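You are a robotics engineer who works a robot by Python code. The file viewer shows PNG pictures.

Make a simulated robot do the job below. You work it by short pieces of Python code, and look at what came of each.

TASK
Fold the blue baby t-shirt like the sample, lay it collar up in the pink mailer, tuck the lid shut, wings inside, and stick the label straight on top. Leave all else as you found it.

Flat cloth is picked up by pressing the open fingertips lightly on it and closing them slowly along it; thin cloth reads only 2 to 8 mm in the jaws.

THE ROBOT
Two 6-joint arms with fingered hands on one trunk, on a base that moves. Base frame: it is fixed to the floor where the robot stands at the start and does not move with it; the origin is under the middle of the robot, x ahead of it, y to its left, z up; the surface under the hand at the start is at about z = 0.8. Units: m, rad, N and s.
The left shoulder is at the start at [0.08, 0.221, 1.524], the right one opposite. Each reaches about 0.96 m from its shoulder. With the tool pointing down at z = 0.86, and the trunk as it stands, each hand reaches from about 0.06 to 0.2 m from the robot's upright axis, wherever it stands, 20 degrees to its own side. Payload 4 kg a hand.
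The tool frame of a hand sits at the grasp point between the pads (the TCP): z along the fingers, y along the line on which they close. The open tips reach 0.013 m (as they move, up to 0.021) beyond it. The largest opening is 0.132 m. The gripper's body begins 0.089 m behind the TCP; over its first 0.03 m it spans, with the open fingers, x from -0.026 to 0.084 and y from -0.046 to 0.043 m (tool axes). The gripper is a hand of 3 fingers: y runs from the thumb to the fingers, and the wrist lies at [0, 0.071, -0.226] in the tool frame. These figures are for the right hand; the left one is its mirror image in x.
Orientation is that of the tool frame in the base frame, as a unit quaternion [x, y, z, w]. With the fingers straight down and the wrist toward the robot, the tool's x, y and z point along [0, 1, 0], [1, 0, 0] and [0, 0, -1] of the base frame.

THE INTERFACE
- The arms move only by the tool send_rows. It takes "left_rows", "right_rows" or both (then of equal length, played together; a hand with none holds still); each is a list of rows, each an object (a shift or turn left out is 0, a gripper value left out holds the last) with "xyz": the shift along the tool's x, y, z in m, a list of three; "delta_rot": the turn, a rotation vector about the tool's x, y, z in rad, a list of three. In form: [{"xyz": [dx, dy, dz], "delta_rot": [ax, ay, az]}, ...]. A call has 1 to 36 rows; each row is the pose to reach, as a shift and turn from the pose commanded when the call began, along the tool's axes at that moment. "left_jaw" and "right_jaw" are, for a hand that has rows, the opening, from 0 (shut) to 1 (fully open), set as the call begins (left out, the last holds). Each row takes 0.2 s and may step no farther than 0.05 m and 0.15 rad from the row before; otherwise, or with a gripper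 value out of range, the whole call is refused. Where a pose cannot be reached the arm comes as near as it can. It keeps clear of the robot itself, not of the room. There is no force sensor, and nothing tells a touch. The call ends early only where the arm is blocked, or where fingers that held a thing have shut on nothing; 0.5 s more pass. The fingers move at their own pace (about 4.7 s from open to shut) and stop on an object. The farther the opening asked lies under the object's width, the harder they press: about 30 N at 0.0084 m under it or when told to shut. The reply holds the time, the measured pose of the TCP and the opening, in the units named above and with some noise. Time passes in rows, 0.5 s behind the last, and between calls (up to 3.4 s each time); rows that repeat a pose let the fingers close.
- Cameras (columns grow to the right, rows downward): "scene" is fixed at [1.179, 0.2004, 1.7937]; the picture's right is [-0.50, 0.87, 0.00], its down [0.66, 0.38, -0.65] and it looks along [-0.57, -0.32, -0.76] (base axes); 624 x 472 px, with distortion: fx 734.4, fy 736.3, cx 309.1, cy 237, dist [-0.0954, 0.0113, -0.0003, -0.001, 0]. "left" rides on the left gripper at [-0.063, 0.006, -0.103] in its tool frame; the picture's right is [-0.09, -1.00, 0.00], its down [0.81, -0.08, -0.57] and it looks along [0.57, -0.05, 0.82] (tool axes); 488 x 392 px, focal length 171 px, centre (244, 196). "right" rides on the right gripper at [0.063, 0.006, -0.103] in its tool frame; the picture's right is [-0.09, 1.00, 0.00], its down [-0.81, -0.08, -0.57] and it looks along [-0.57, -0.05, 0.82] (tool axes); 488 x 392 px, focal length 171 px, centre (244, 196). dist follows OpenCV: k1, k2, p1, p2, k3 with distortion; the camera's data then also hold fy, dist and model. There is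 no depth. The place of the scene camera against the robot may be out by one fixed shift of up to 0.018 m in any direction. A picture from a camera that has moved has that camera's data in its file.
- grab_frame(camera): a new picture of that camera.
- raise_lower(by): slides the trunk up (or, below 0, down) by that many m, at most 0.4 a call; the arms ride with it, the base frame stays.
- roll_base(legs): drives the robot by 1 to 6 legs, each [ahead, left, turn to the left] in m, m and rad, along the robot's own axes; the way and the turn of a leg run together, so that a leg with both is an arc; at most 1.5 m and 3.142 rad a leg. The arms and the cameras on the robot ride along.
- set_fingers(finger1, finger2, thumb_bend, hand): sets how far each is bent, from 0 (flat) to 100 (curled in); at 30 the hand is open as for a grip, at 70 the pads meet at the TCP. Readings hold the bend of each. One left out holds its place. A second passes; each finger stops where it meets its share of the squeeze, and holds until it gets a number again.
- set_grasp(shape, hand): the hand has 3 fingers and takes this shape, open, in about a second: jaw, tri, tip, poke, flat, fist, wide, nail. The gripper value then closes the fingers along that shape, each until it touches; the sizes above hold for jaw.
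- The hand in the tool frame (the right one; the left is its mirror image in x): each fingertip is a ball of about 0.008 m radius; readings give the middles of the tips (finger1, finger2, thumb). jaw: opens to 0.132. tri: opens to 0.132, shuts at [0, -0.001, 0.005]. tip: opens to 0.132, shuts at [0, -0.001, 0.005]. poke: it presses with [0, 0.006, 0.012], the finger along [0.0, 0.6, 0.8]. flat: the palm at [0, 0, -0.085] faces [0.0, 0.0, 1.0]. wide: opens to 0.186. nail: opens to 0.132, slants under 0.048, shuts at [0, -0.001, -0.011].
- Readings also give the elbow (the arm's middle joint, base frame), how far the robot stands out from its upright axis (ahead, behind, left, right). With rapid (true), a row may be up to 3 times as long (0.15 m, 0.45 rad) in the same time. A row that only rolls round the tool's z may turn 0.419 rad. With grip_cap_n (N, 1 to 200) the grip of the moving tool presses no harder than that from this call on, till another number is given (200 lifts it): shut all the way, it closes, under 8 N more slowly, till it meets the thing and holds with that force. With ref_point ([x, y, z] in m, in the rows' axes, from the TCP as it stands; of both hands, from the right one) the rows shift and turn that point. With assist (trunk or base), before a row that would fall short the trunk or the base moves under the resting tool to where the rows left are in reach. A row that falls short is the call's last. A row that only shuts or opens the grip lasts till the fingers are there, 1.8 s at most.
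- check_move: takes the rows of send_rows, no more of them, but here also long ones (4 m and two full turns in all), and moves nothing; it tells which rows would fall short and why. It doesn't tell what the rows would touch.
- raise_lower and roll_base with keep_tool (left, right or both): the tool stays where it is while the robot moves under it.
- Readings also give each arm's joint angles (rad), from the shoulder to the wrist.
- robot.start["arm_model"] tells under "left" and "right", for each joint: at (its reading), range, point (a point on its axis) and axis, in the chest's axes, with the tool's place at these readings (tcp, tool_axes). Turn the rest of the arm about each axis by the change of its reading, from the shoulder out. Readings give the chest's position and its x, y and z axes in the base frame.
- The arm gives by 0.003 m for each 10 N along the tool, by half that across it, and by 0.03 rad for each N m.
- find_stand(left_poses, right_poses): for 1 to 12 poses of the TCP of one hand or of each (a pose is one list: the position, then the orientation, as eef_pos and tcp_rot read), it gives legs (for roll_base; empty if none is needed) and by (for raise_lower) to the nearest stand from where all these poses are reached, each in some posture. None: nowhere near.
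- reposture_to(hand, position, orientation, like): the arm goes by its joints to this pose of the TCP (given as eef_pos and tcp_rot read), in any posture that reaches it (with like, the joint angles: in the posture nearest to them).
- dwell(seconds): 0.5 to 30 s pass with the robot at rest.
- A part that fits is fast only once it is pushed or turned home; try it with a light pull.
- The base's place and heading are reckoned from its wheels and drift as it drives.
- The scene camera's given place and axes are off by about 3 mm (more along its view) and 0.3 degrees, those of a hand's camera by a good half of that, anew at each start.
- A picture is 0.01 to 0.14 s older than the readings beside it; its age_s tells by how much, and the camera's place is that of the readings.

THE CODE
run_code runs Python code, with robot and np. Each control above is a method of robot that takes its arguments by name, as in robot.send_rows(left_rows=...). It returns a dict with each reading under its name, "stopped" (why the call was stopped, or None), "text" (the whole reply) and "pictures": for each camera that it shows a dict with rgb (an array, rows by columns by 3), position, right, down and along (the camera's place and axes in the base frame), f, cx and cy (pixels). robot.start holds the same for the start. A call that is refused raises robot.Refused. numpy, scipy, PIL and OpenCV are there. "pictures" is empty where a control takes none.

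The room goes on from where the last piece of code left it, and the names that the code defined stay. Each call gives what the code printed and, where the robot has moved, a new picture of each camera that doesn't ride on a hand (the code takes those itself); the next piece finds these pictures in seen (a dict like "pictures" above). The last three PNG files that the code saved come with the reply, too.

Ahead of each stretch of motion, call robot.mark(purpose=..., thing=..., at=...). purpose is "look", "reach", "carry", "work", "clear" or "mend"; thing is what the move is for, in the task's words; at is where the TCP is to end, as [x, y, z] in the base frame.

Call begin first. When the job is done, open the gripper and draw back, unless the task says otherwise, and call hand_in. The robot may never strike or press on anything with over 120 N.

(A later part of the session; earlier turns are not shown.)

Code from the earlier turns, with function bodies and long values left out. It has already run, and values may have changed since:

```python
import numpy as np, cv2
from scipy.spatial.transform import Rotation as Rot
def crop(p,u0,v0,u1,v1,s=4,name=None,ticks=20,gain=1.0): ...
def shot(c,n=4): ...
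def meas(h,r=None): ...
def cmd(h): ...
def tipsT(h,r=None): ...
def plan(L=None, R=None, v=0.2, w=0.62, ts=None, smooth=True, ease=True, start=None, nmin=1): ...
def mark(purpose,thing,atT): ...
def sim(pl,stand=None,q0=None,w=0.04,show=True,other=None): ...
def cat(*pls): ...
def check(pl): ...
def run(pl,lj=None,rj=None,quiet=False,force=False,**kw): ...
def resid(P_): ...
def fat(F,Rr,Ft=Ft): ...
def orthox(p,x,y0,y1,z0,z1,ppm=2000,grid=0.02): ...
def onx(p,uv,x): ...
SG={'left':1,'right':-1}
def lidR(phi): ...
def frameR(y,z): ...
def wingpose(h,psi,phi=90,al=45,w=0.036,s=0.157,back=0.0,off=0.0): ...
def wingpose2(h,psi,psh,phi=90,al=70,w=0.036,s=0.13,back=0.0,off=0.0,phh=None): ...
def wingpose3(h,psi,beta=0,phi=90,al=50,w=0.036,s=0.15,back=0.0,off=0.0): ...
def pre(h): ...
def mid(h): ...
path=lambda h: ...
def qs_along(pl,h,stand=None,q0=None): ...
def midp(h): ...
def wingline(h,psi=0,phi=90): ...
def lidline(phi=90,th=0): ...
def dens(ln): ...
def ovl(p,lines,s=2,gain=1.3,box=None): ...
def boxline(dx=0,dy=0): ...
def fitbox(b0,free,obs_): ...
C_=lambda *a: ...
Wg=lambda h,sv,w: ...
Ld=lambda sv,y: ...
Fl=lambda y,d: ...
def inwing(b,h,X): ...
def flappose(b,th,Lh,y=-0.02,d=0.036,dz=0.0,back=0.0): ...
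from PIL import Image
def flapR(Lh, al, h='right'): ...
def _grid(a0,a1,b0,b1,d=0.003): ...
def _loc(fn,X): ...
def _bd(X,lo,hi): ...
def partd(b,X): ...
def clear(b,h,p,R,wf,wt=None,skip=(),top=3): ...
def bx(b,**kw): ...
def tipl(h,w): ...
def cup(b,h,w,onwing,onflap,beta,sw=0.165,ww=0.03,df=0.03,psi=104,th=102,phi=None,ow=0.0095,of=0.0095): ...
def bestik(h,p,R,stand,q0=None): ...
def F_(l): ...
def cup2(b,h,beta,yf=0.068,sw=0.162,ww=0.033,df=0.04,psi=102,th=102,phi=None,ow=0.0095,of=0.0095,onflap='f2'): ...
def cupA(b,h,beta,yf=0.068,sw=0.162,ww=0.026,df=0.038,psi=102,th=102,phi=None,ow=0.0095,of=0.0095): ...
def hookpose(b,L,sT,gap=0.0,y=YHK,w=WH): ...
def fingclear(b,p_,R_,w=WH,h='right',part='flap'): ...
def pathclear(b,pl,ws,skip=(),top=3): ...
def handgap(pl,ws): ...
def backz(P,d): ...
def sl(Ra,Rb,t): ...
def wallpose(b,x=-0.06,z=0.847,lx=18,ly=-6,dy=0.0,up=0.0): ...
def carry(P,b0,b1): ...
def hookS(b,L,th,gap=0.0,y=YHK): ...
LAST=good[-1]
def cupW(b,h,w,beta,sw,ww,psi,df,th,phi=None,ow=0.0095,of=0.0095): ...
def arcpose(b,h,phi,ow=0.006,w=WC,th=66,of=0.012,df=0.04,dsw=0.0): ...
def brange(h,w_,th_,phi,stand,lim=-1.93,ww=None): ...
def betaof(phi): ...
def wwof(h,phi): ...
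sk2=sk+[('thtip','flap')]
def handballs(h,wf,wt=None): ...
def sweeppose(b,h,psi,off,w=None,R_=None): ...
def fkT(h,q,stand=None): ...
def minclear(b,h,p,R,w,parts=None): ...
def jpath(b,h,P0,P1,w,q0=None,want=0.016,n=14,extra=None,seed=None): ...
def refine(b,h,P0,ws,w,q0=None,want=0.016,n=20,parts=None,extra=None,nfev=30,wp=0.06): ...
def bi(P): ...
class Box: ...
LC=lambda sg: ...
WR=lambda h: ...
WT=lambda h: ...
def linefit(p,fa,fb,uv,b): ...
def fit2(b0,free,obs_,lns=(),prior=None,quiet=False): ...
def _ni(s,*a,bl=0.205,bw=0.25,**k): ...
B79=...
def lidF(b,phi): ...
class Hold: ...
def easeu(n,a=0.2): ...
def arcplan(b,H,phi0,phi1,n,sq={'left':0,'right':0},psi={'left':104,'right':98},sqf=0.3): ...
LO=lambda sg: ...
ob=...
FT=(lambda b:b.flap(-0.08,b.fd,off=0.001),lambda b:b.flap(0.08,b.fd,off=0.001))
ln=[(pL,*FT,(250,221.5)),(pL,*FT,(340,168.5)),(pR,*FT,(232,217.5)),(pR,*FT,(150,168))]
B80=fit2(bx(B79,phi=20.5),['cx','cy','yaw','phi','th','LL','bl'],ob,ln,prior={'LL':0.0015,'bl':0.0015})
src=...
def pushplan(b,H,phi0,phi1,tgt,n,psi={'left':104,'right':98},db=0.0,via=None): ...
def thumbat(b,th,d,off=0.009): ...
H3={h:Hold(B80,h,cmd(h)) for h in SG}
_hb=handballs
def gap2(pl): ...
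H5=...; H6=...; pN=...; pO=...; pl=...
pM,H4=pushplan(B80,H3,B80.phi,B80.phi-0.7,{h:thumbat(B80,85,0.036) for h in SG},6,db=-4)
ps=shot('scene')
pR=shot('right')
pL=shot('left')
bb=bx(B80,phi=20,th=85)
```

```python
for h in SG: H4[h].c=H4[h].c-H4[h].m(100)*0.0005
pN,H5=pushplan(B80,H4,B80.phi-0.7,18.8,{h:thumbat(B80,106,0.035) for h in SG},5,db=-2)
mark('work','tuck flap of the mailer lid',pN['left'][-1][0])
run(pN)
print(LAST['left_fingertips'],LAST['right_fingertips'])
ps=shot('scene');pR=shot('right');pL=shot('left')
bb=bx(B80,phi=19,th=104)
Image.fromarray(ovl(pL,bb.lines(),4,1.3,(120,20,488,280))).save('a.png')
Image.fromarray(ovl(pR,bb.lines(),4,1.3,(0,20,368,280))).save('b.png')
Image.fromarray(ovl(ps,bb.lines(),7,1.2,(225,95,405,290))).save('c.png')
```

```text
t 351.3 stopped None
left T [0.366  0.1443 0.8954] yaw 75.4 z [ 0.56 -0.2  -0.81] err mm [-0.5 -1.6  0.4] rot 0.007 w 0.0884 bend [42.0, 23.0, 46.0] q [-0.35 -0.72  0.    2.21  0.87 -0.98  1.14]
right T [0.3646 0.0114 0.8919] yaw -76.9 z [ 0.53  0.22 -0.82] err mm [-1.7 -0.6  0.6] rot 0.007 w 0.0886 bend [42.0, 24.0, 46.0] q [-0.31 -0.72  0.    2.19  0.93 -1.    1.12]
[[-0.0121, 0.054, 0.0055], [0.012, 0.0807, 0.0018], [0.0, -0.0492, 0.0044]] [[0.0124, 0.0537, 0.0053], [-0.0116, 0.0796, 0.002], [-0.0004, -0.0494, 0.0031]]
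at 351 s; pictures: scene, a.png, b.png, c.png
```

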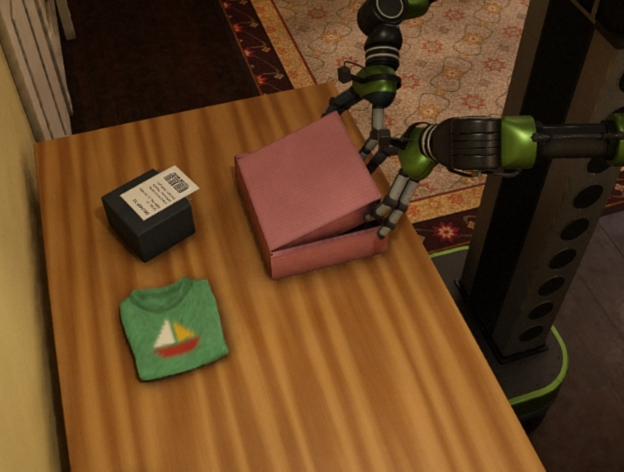

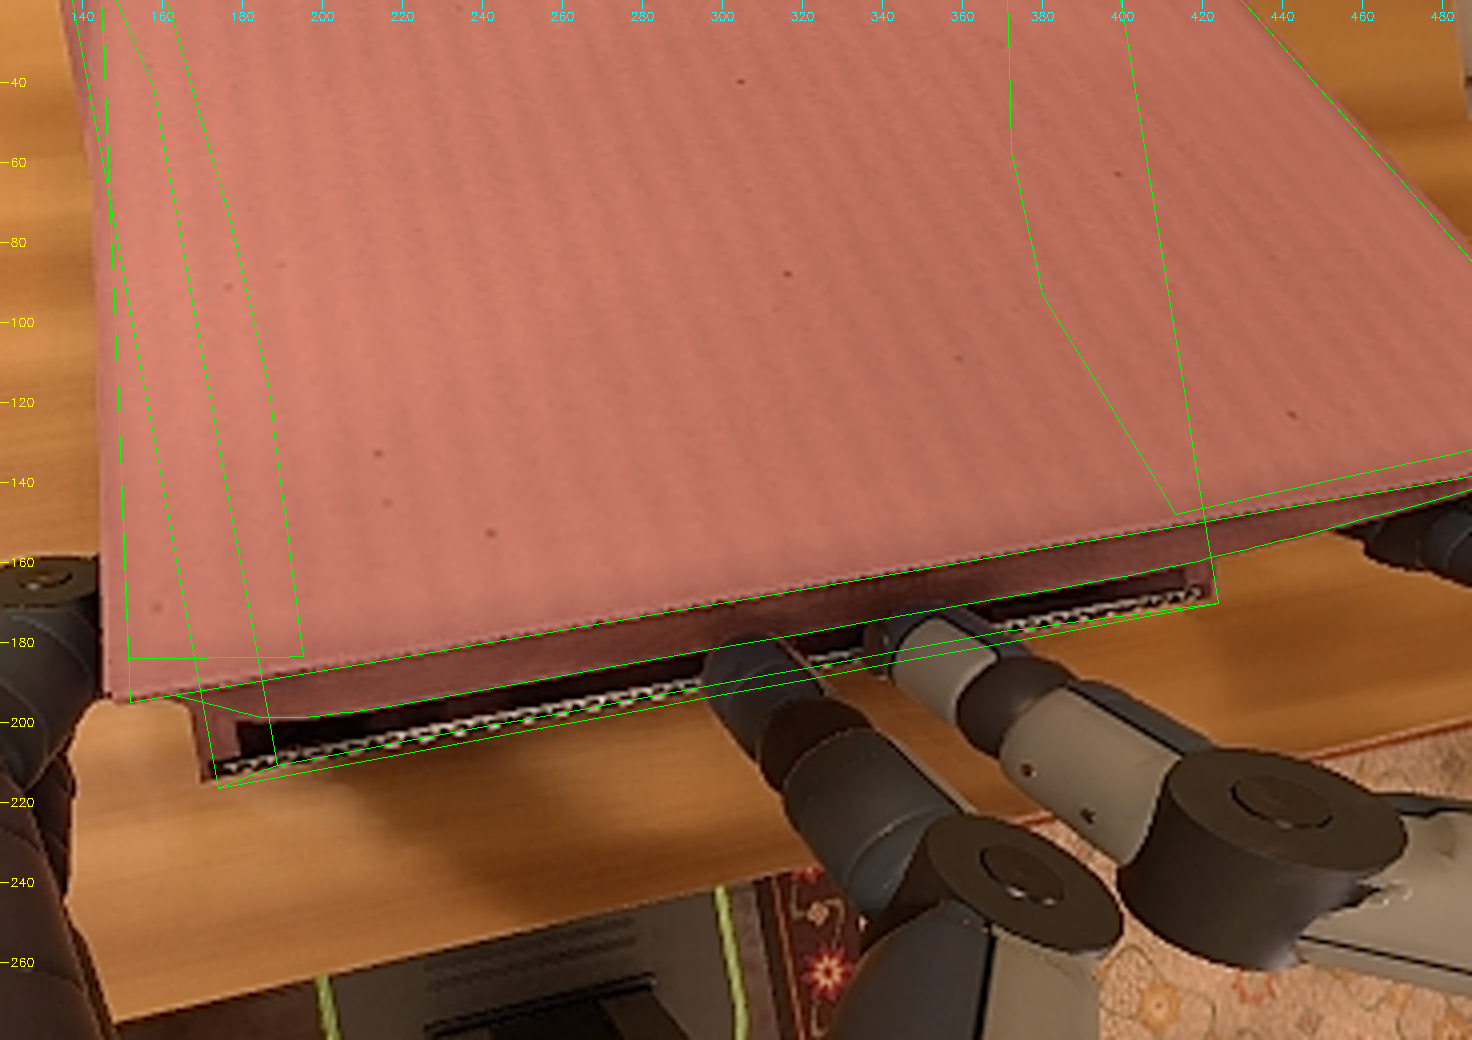

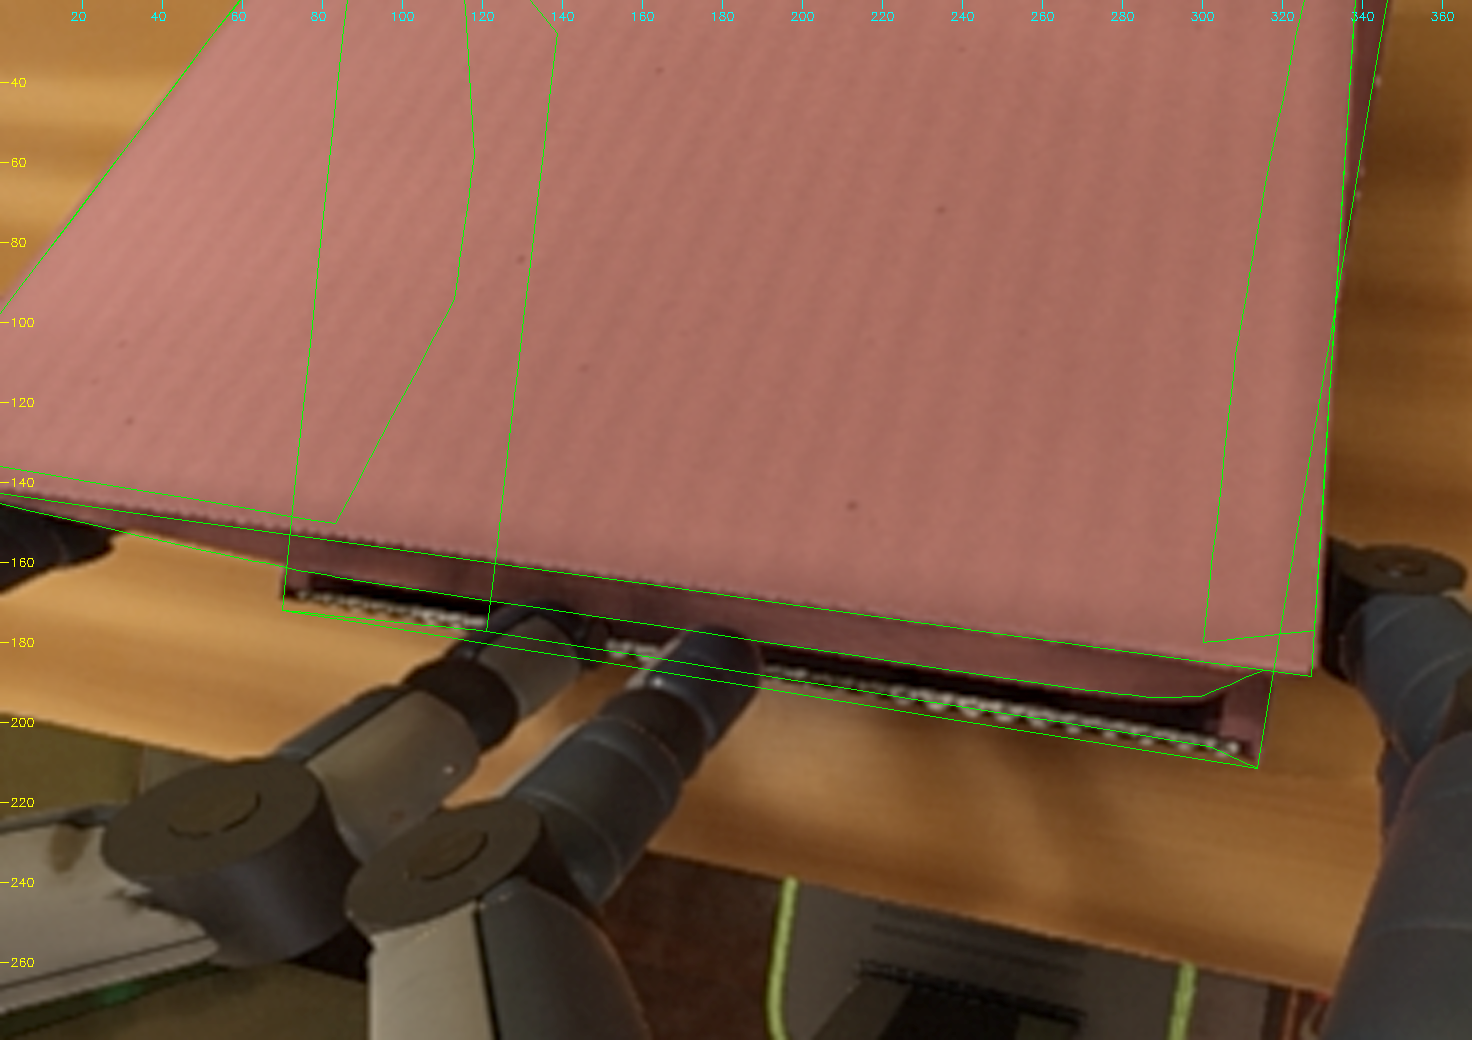

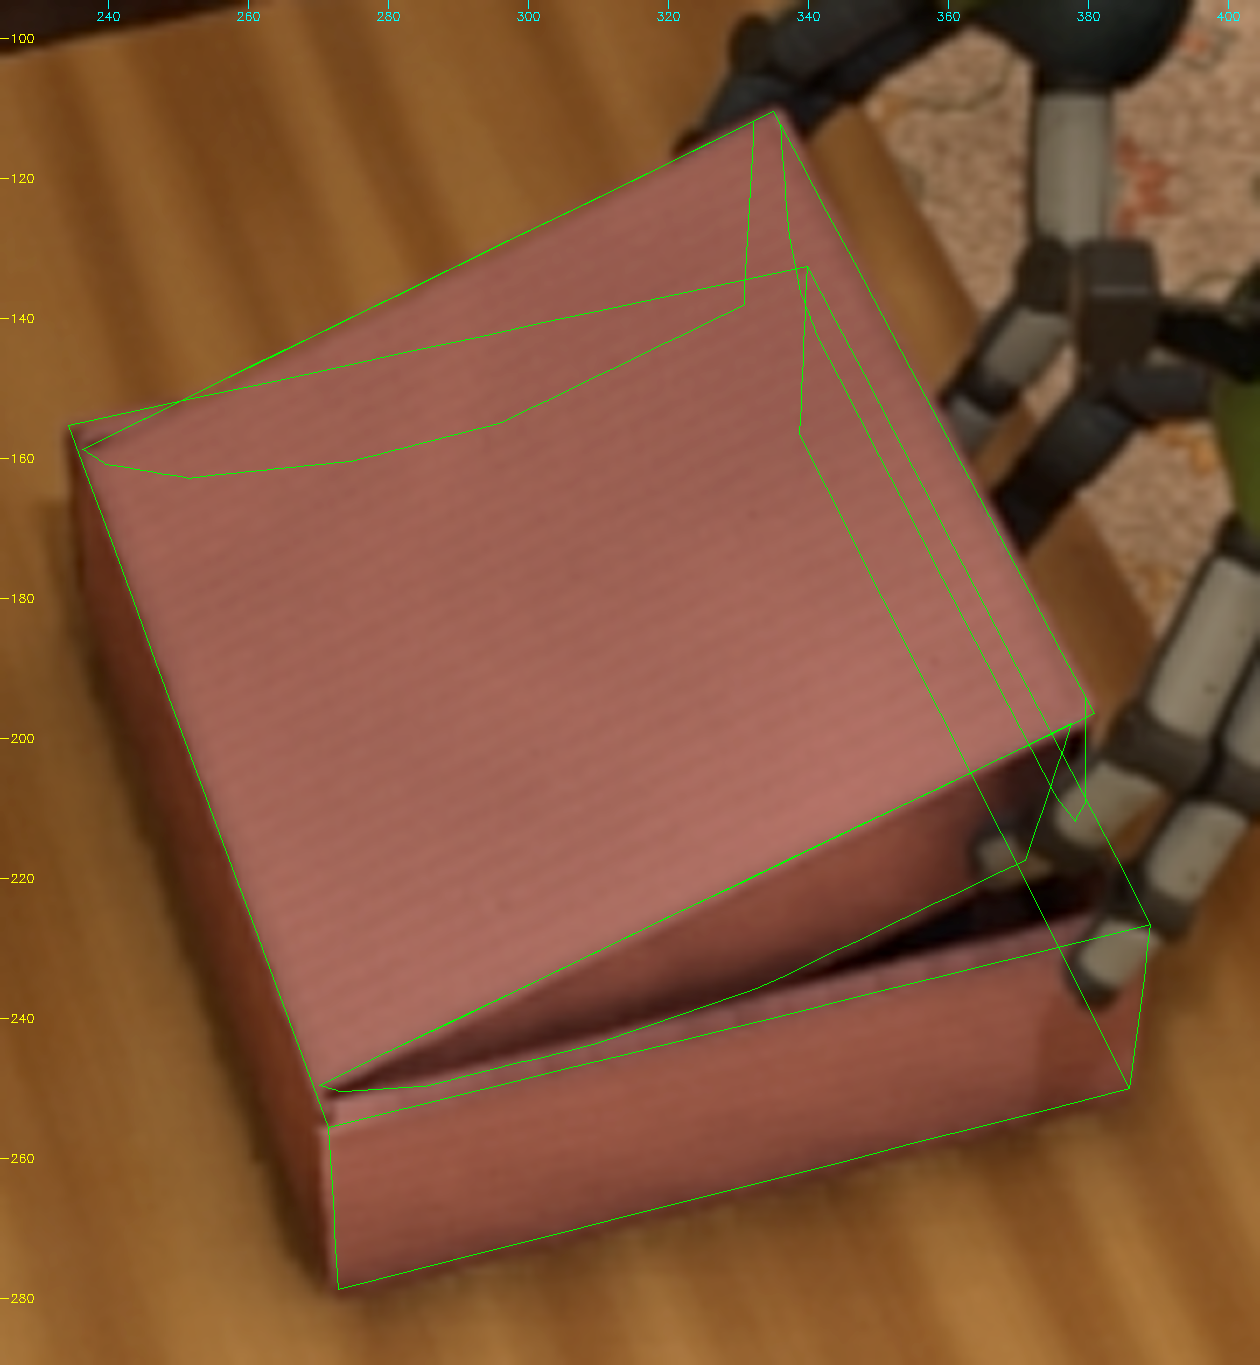

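```python
pO,H6=pushplan(B80,H5,18.8,12.6,{h:thumbat(B80,104.5,0.0345) for h in SG},6,db=4)
for h in SG:
    p_,R_=pO[h][-1];print(h,(p_+R_.apply(np.array(LAST[h+'_fingertips']))).round(4).tolist())
mark('work','tuck flap of the mailer lid',pO['left'][-1][0])
run(pO)
print(LAST['left_fingertips'],LAST['right_fingertips'])
ps=shot('scene');pR=shot('right');pL=shot('left')
bb=bx(B80,phi=13,th=103,cx=B80.cx+0.0012)
Image.fromarray(ovl(pL,bb.lines(),4,1.3,(120,20,488,280))).save('a.png')
Image.fromarray(np.ascontiguousarray(crop(pR,0,20,368,280,4,None,ticks=20,gain=1.3))).save('b.png')
Image.fromarray(ovl(ps,bb.lines(),7,1.2,(225,95,405,290))).save('c.png')
```

```text
left [[0.3901, 0.1952, 0.8769], [0.3763, 0.2261, 0.8642], [0.3538, 0.0979, 0.8733]]
right [[0.3897, -0.0374, 0.87], [0.375, -0.0665, 0.8562], [0.3537, 0.0601, 0.8733]]
t 352.9 stopped None
left T [0.363  0.1451 0.8761] yaw 75.3 z [ 0.59 -0.18 -0.79] err mm [-0.8 -1.1  0.7] rot 0.003 w 0.0876 bend [43.0, 23.0, 45.0] q [-0.41 -0.73  0.    2.15  0.86 -0.86  1.1 ]
right T [0.3632 0.0107 0.8768] yaw -76.2 z [ 0.57  0.2  -0.79] err mm [-0.9 -1.   5.1] rot 0.018 w 0.0895 bend [43.0, 24.0, 45.0] q [-0.37 -0.72  0.    2.14  0.92 -0.9   1.07]
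[[-0.0127, 0.0524, 0.005], [0.012, 0.0807, 0.0018], [0.0001, -0.0498, 0.0037]] [[0.0123, 0.0526, 0.005], [-0.0116, 0.0796, 0.002], [-0.0004, -0.0503, 0.0044]]
at 353 s; pictures: scene, a.png, b.png, c.png
```

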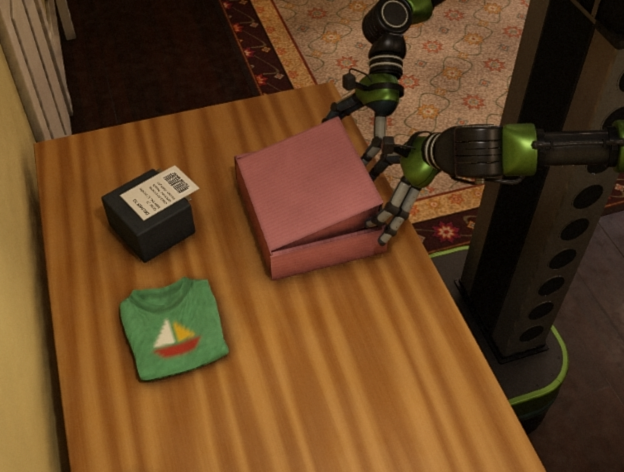

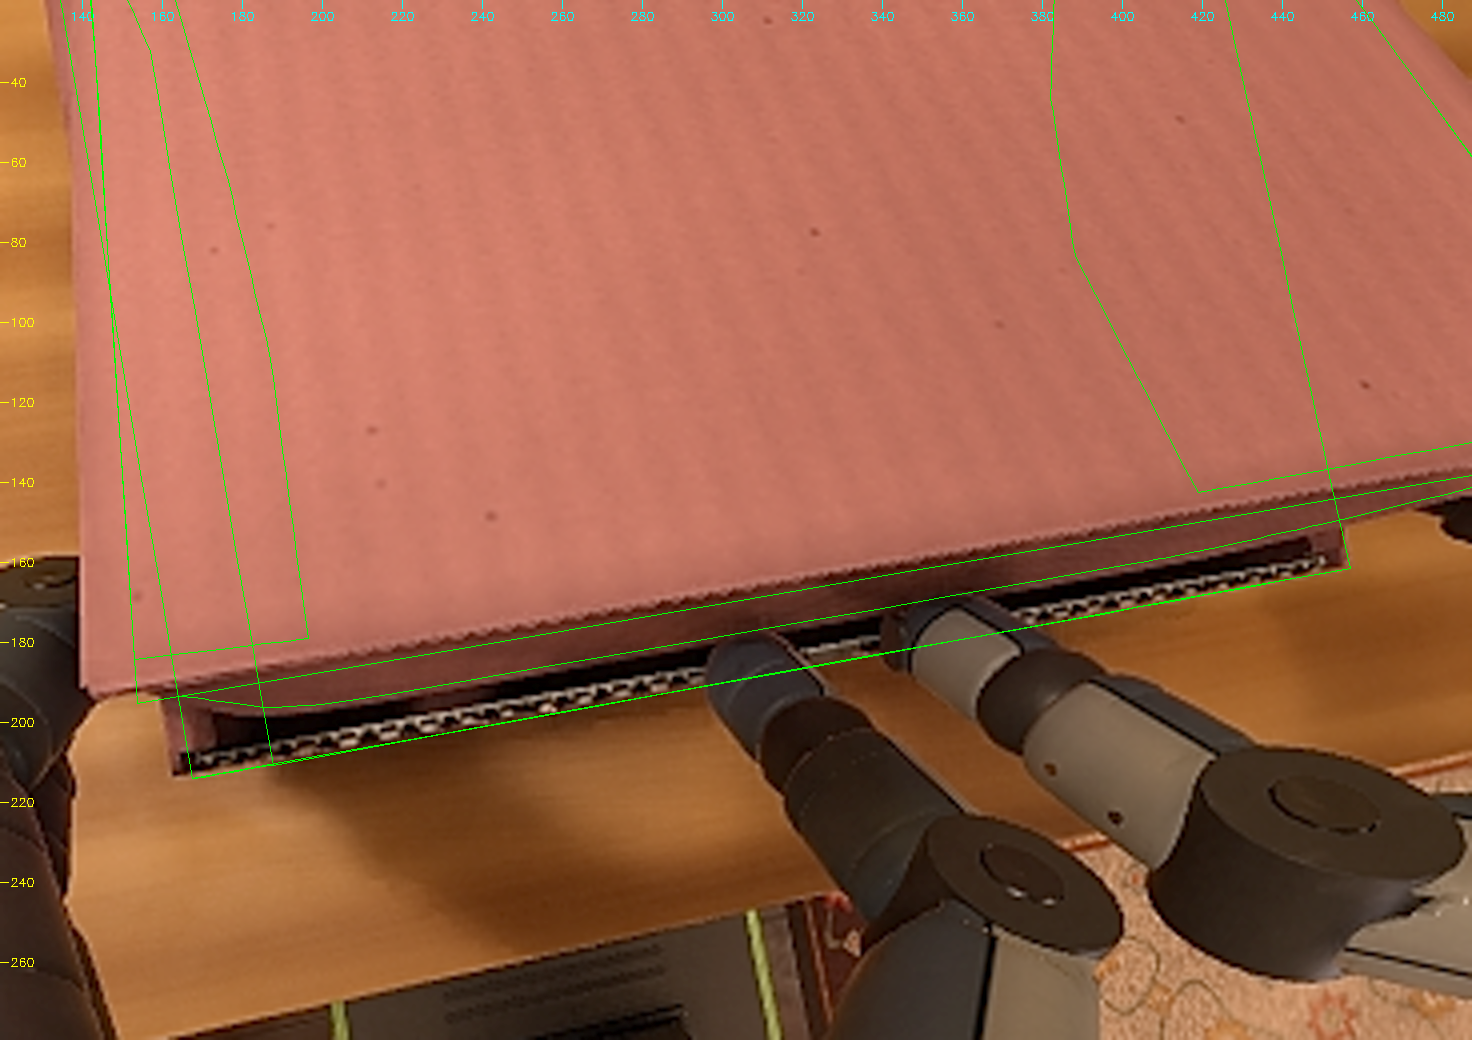

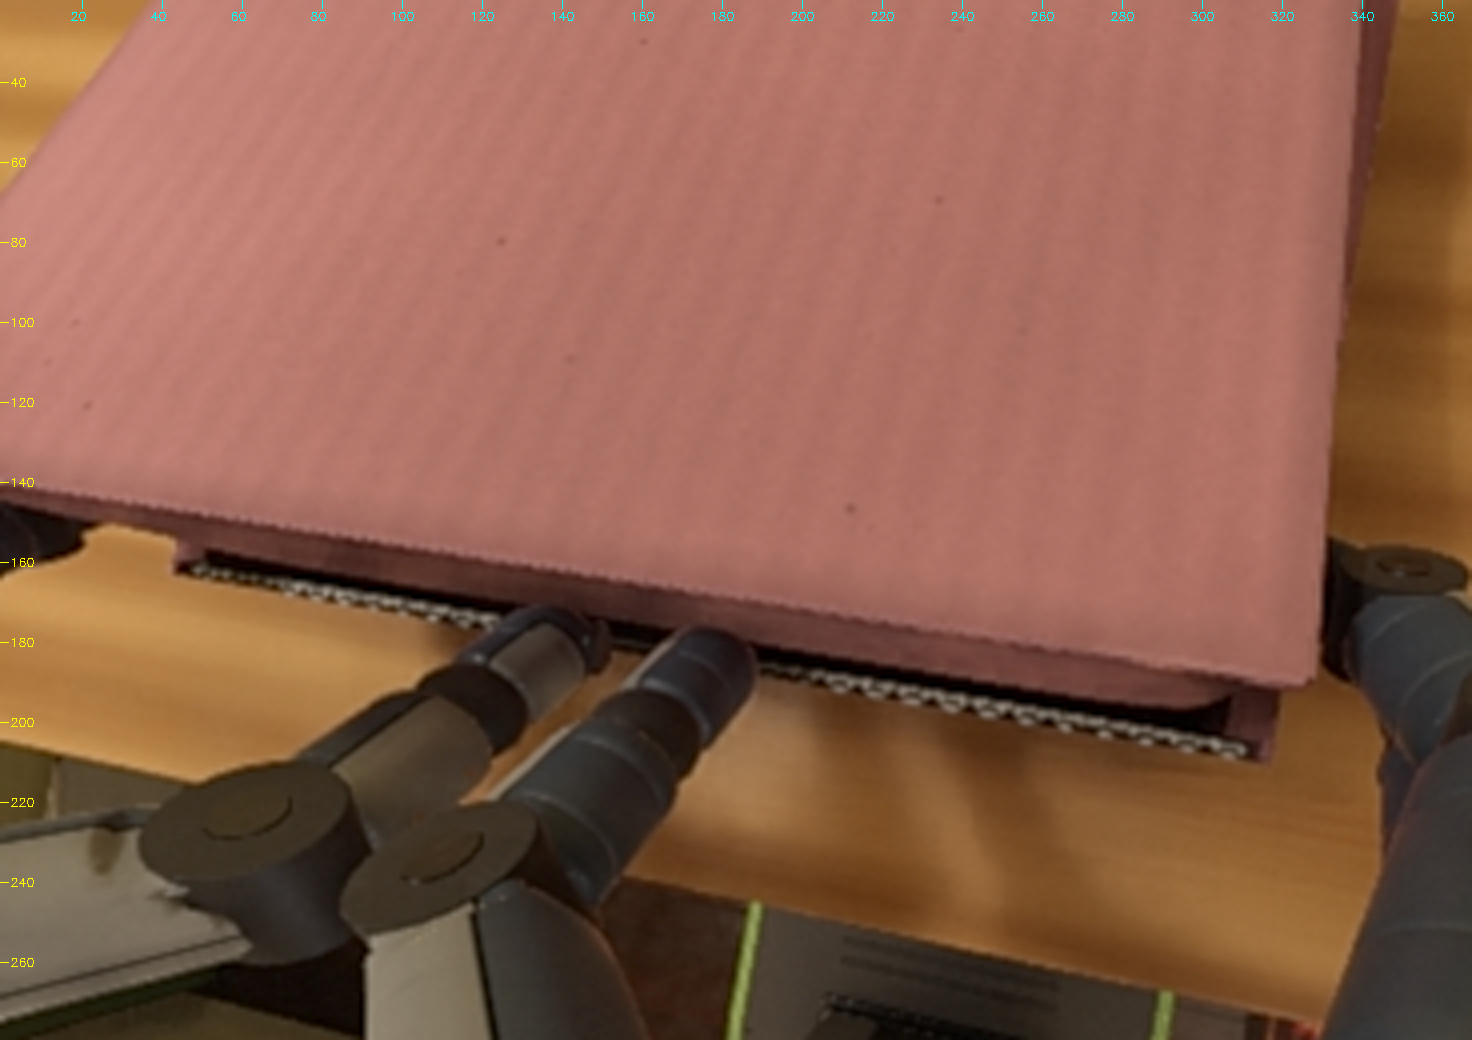

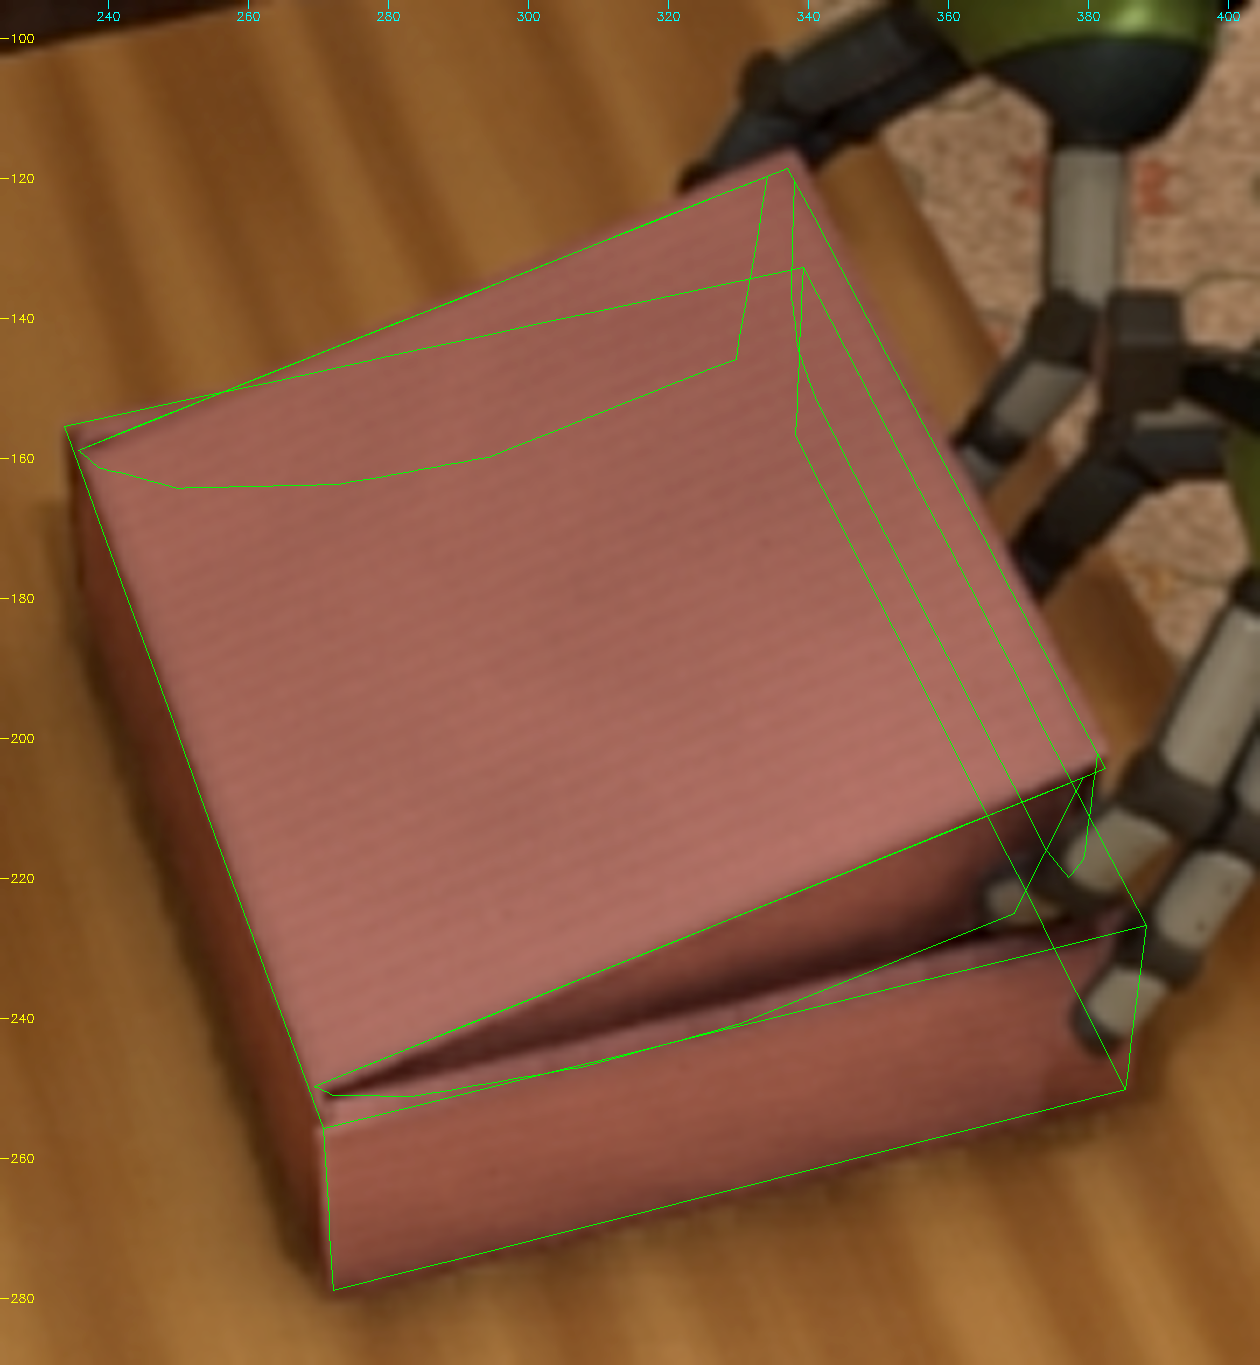

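```python
B81=bx(B80,phi=14.3,th=102,cx=B80.cx+0.0015,cy=B80.cy-0.001,pl=92,pr=98)
pl0,Rl0=cmd('left');tL=np.array(LAST['left_fingertips'][2]);T0=pl0+Rl0.apply(tL)
Rl1=Rot.from_euler('x',np.radians(5))*Rl0      # wing finger a little higher than the thumb
def bythumb(T_,R_,t=tL): return (np.array(T_)-R_.apply(t),R_)
SP=0.178;YP=0.036
Lw=[(pl0+[-0.008,0.016,0.005],Rl0),bythumb(T0+[-0.009,0.018,0.036],sl(Rl0,Rl1,0.4)),bythumb(T0+[0.002,0.018,0.058],sl(Rl0,Rl1,0.8)),bythumb(B81.lid(SP+0.004,YP,n=-0.016),Rl1),bythumb(B81.lid(SP,YP,n=-0.008),Rl1)]
pP=plan(L=Lw,v=0.07);print(len(pP['left']),T0)
pathclear(B81,{'left':pP['left'][1:]},{'left':0.08},top=5)
print(gap2({'left':pP['left'],'right':[meas('right')]*len(pP['left'])}))
for p_,R_ in pP['left']: print(B81.inv(p_+R_.apply(tL)).round(4),B81.inv(p_+R_.apply(tipl('left',0.08)['f1'])).round(4),F_(clear(B81,'left',p_,R_,0.08,top=2)))
print(check(pP))
```

```text
10 [0.3531124  0.0974416  0.87385181]
left [('thtip-lid', (-1.9, 8)), ('thd-lid', (1.0, 8)), ('f1tip-lid', (6.2, 2)), ('f1tip-wl', (6.4, 0)), ('thtip-flap', (7.1, 5))]
(0.017, 'thd', 'thd', 0)
[-0.1057  0.0247  0.8744] [-0.0707  0.1167  0.8779] [('f1tip-wl', -3.8), ('f1d-wl', -0.7)]
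[-0.1109  0.0349  0.8795] [-0.0759  0.127   0.8831] [('f1tip-wl', 6.4), ('thtip-flap', 7.3)]
[-0.1115  0.0362  0.8918] [-0.0765  0.1282  0.8969] [('f1tip-wl', 7.1), ('thtip-flap', 8.5)]
[-0.1117  0.0367  0.9045] [-0.0768  0.1286  0.9107] [('f1tip-lid', 6.2), ('f1tip-wl', 7.1)]
[-0.1107  0.0368  0.9169] [-0.0757  0.1286  0.9244] [('thtip-flap', 8.7), ('thtip-lid', 10.5)]
[-0.1057  0.0368  0.9283] [-0.0707  0.1285  0.9372] [('thtip-flap', 9.3), ('thtip-lid', 10.9)]
[-0.0942  0.0366  0.9313] [-0.0592  0.1282  0.9416] [('thtip-flap', 7.1), ('thtip-lid', 7.8)]
[-0.0811  0.0362  0.9292] [-0.0462  0.1277  0.94  ] [('thtip-lid', 7.3), ('thtip-flap', 9.0)]
[-0.0702  0.036   0.923 ] [-0.0352  0.1274  0.9345] [('thtip-lid', 4.1), ('thd-lid', 7.1)]
[-0.0692  0.036   0.9165] [-0.0342  0.1274  0.928 ] [('thtip-lid', -1.9), ('thd-lid', 1.0)]
True
at 353 s; pictures: scene
```

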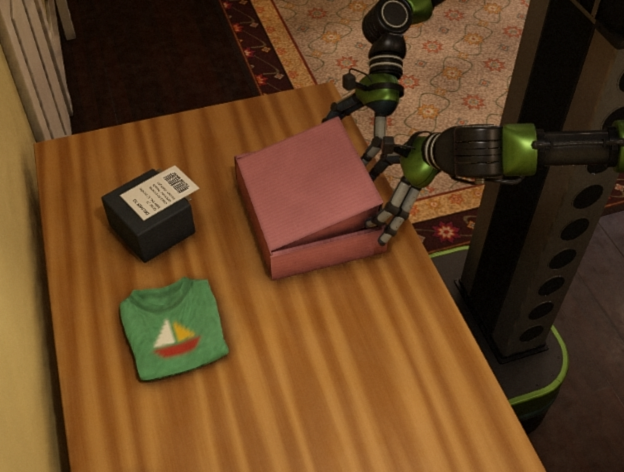

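```python
mark('reach','top of the mailer lid',pP['left'][-1][0])
run(pP)
ps=shot('scene');pR=shot('right');pL=shot('left')
Image.fromarray(ovl(pL,B81.lines(),3)).save('a.png')
Image.fromarray(np.ascontiguousarray(crop(pR,0,20,368,280,4,None,ticks=20,gain=1.3))).save('b.png')
Image.fromarray(ovl(ps,B81.lines(),7,1.2,(225,95,405,290))).save('c.png')
```

```text
t 355.5 stopped None
left T [0.3962 0.1612 0.925 ] yaw 75.1 z [ 0.59 -0.12 -0.8 ] err mm [-1.1 -1.9  2.8] rot 0.009 w 0.0835 bend [45.0, 23.0, 46.0] q [-0.3  -0.67  0.    2.3   0.72 -1.1   1.2 ]
right T [0.363  0.01   0.8762] yaw -75.8 z [ 0.57  0.2  -0.79] err mm [-1.1 -1.6  4.5] rot 0.024 w 0.089 bend [43.0, 24.0, 45.0] q [-0.36 -0.72  0.    2.14  0.92 -0.9   1.06]
at 355 s; pictures: scene, a.png, b.png, c.png
```

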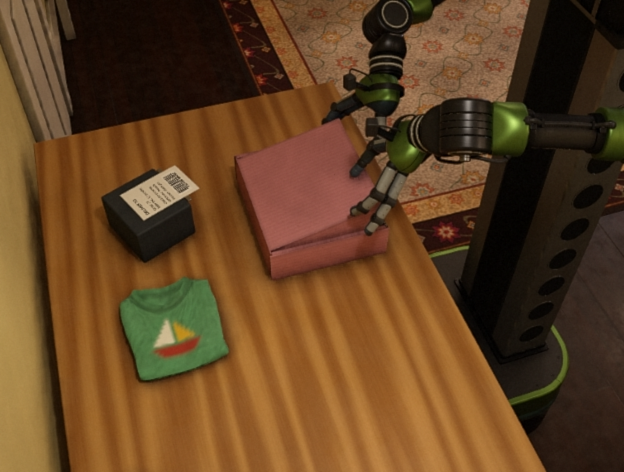

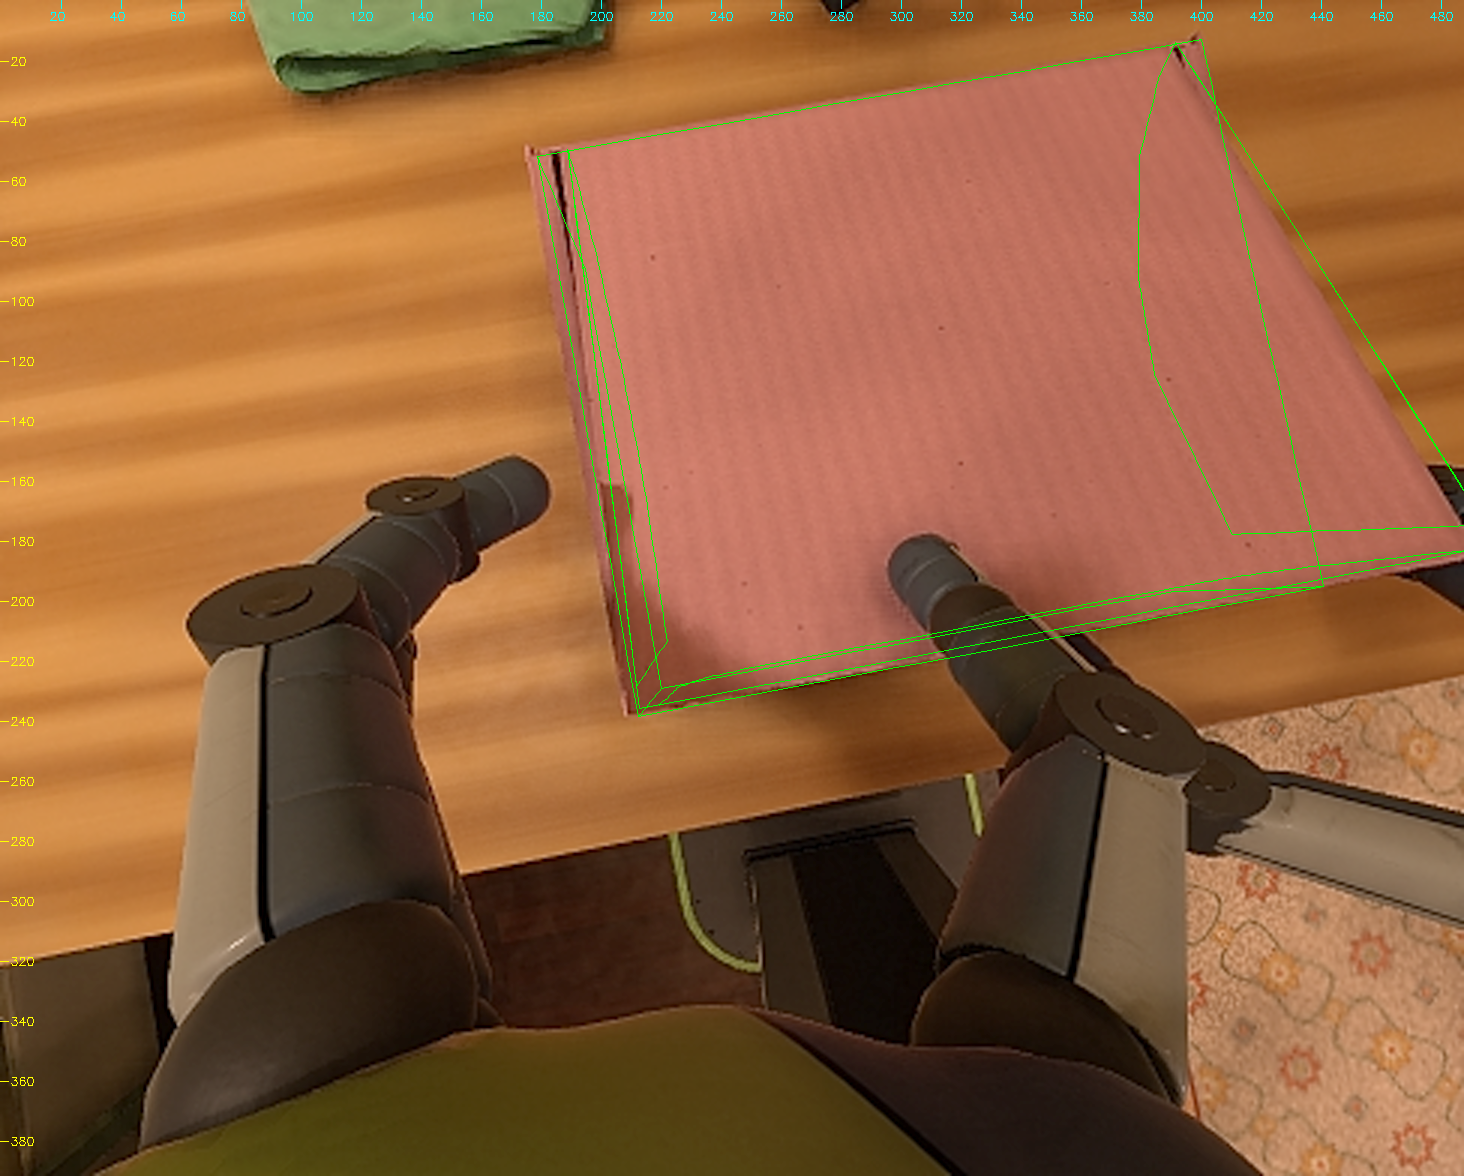

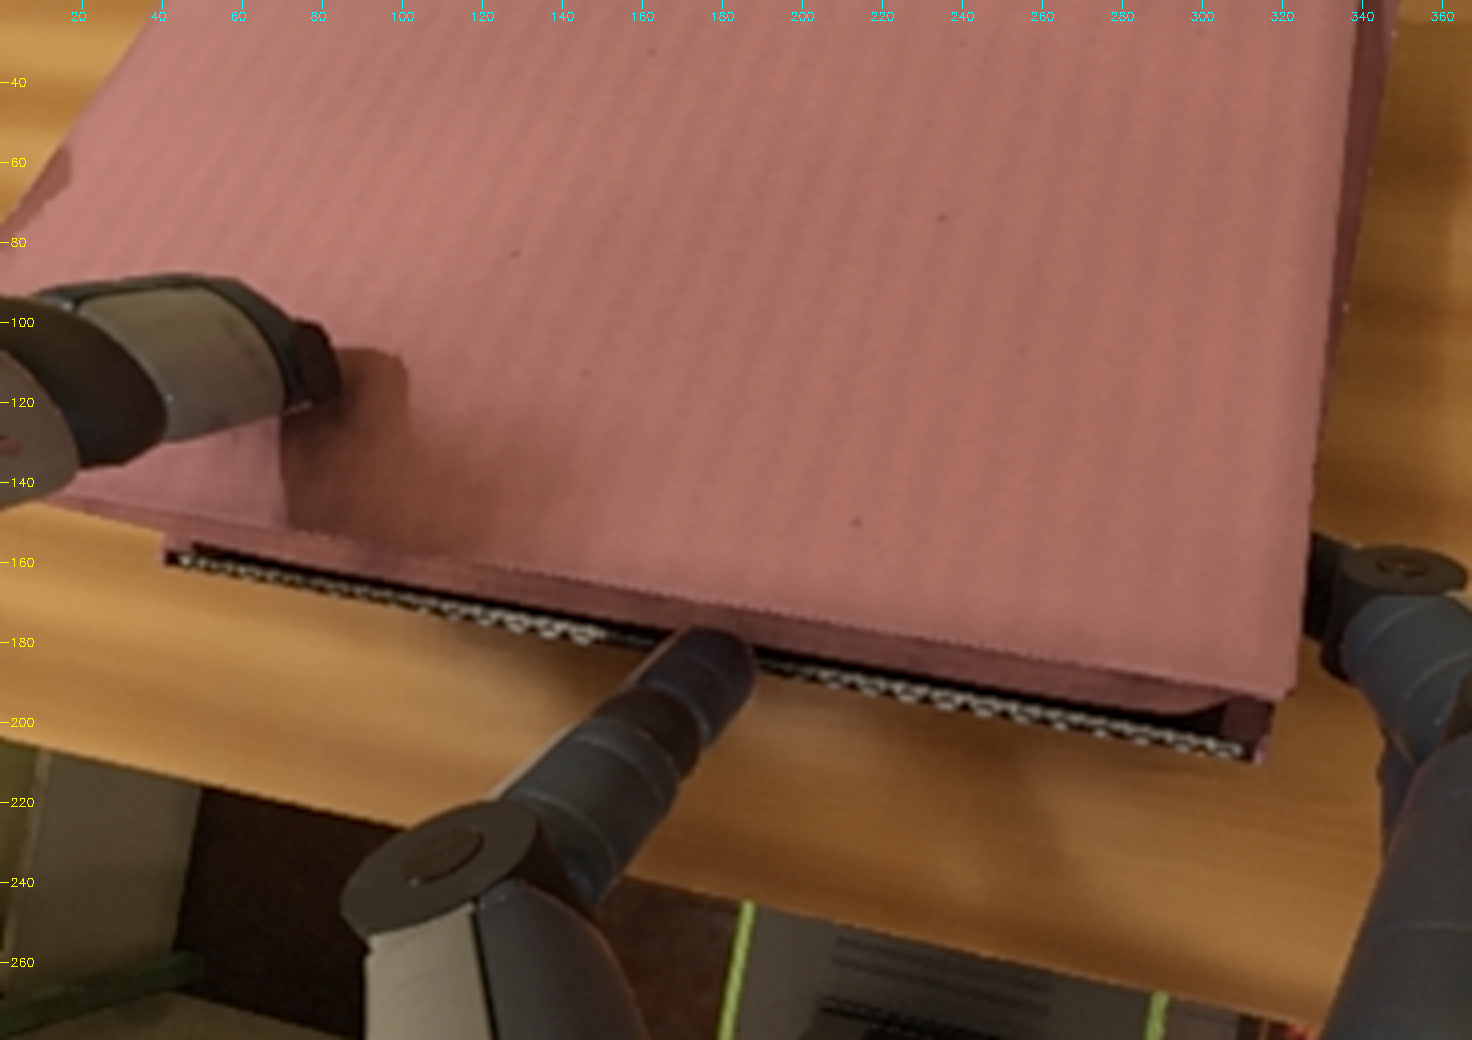

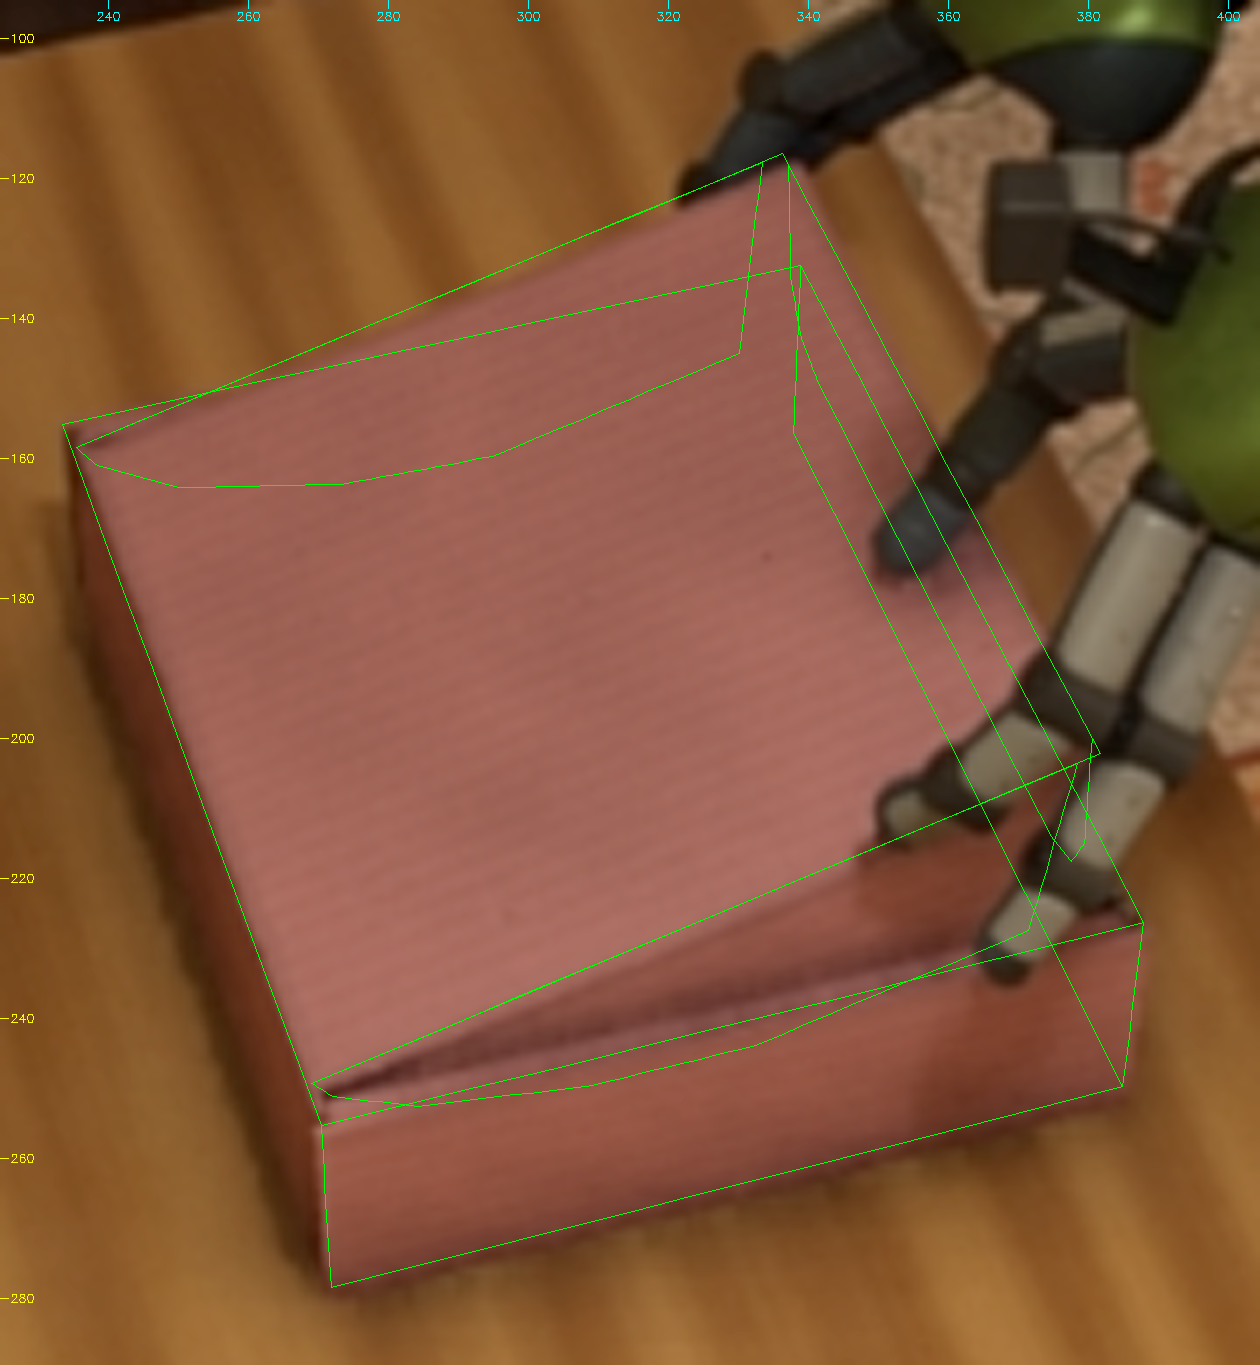

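```python
pr0,Rr0=cmd('right')
Rw=[(pr0+[-0.008,-0.014,0.013],Rr0),(pr0+[-0.008,-0.035,0.035],Rr0),(pr0+[0.005,-0.06,0.06],Rr0)]
pr_=plan(R=Rw,v=0.06);n=len(pr_['right']);print(n)
Tend=B81.lid(SP,YP,n=-0.009,phi=0)+[0,0,-0.004]
Lw=[bythumb(B81.lid(SP,YP,n=-0.008,phi=7),Rl1),bythumb(Tend,Rl1)]
pl_=plan(L=Lw,v=0.05);print(len(pl_['left']),Tend)
L_=[cmd('left')]*4+pl_['left'];N_=max(n,len(L_))
pQ={'left':L_+[L_[-1]]*(N_-len(L_)),'right':pr_['right']+[pr_['right'][-1]]*(N_-n)}
print(F_(clear(bx(B81,phi=0,pl=90,pr=90,th=90),'left',*L_[-1],0.08,top=6)),gap2(pQ))
sim(pQ,w=0.08)
mark('work','mailer lid, pressed shut',L_[-1][0])
run(pQ)
ps=shot('scene');pR=shot('right');pL=shot('left')
B82=bx(B81,phi=0,pl=90,pr=90,th=90)
Image.fromarray(np.ascontiguousarray(crop(pL,0,0,488,392,3,None,ticks=20,gain=1.2))).save('a.png')
Image.fromarray(np.ascontiguousarray(crop(pR,0,0,488,392,3,None,ticks=20,gain=1.2))).save('b.png')
Image.fromarray(np.ascontiguousarray(crop(ps,225,95,405,290,7,None,ticks=10,gain=1.2))).save('c.png')
```

```text
9
6 [0.37917723 0.11464048 0.86973309]
[('thtip-lid', -5.2), ('thd-lid', -1.0), ('thd-flap', 8.2), ('f1tip-walls', 10.4), ('thd-walls', 12.3), ('f1tip-lid', 12.4)] (0.0514, 'thd', 'thm', 0)
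rows 10 {'left-box': (0.03, (9, 'f2d')), 'right-box': (0.022, (0, 'f2d'))}
  left ikerr 0.0000 min [-0.31 -0.66  2.15  0.72 -1.12  1.11] max [-0.29 -0.65  2.28  0.76 -1.01  1.2 ] end [-0.31 -0.65  2.15  0.76 -1.01  1.11] maxstep 0.03
  right ikerr 0.0000 min [-0.31 -0.76  2.13  0.95 -1.45  0.88] max [ 0.18 -0.71  2.31  0.97 -0.96  1.04] end [ 0.18 -0.73  2.31  0.97 -1.45  0.88] maxstep 0.07
t 358.7 stopped None
left T [0.3898 0.1611 0.8785] yaw 75.3 z [ 0.59 -0.12 -0.8 ] err mm [-0. -2.  3.] rot 0.012 w 0.0828 bend [45.0, 23.0, 46.0] q [-0.32 -0.67  0.    2.16  0.77 -0.99  1.11]
right T [ 0.3678 -0.0473  0.9303] yaw -76.2 z [ 0.56  0.21 -0.8 ] err mm [-1.3  1.1 -1.4] rot 0.004 w 0.0845 bend [45.0, 24.0, 46.0] q [ 0.18 -0.75  0.    2.31  0.98 -1.43  0.86]
at 359 s; pictures: scene, a.png, b.png, c.png
```

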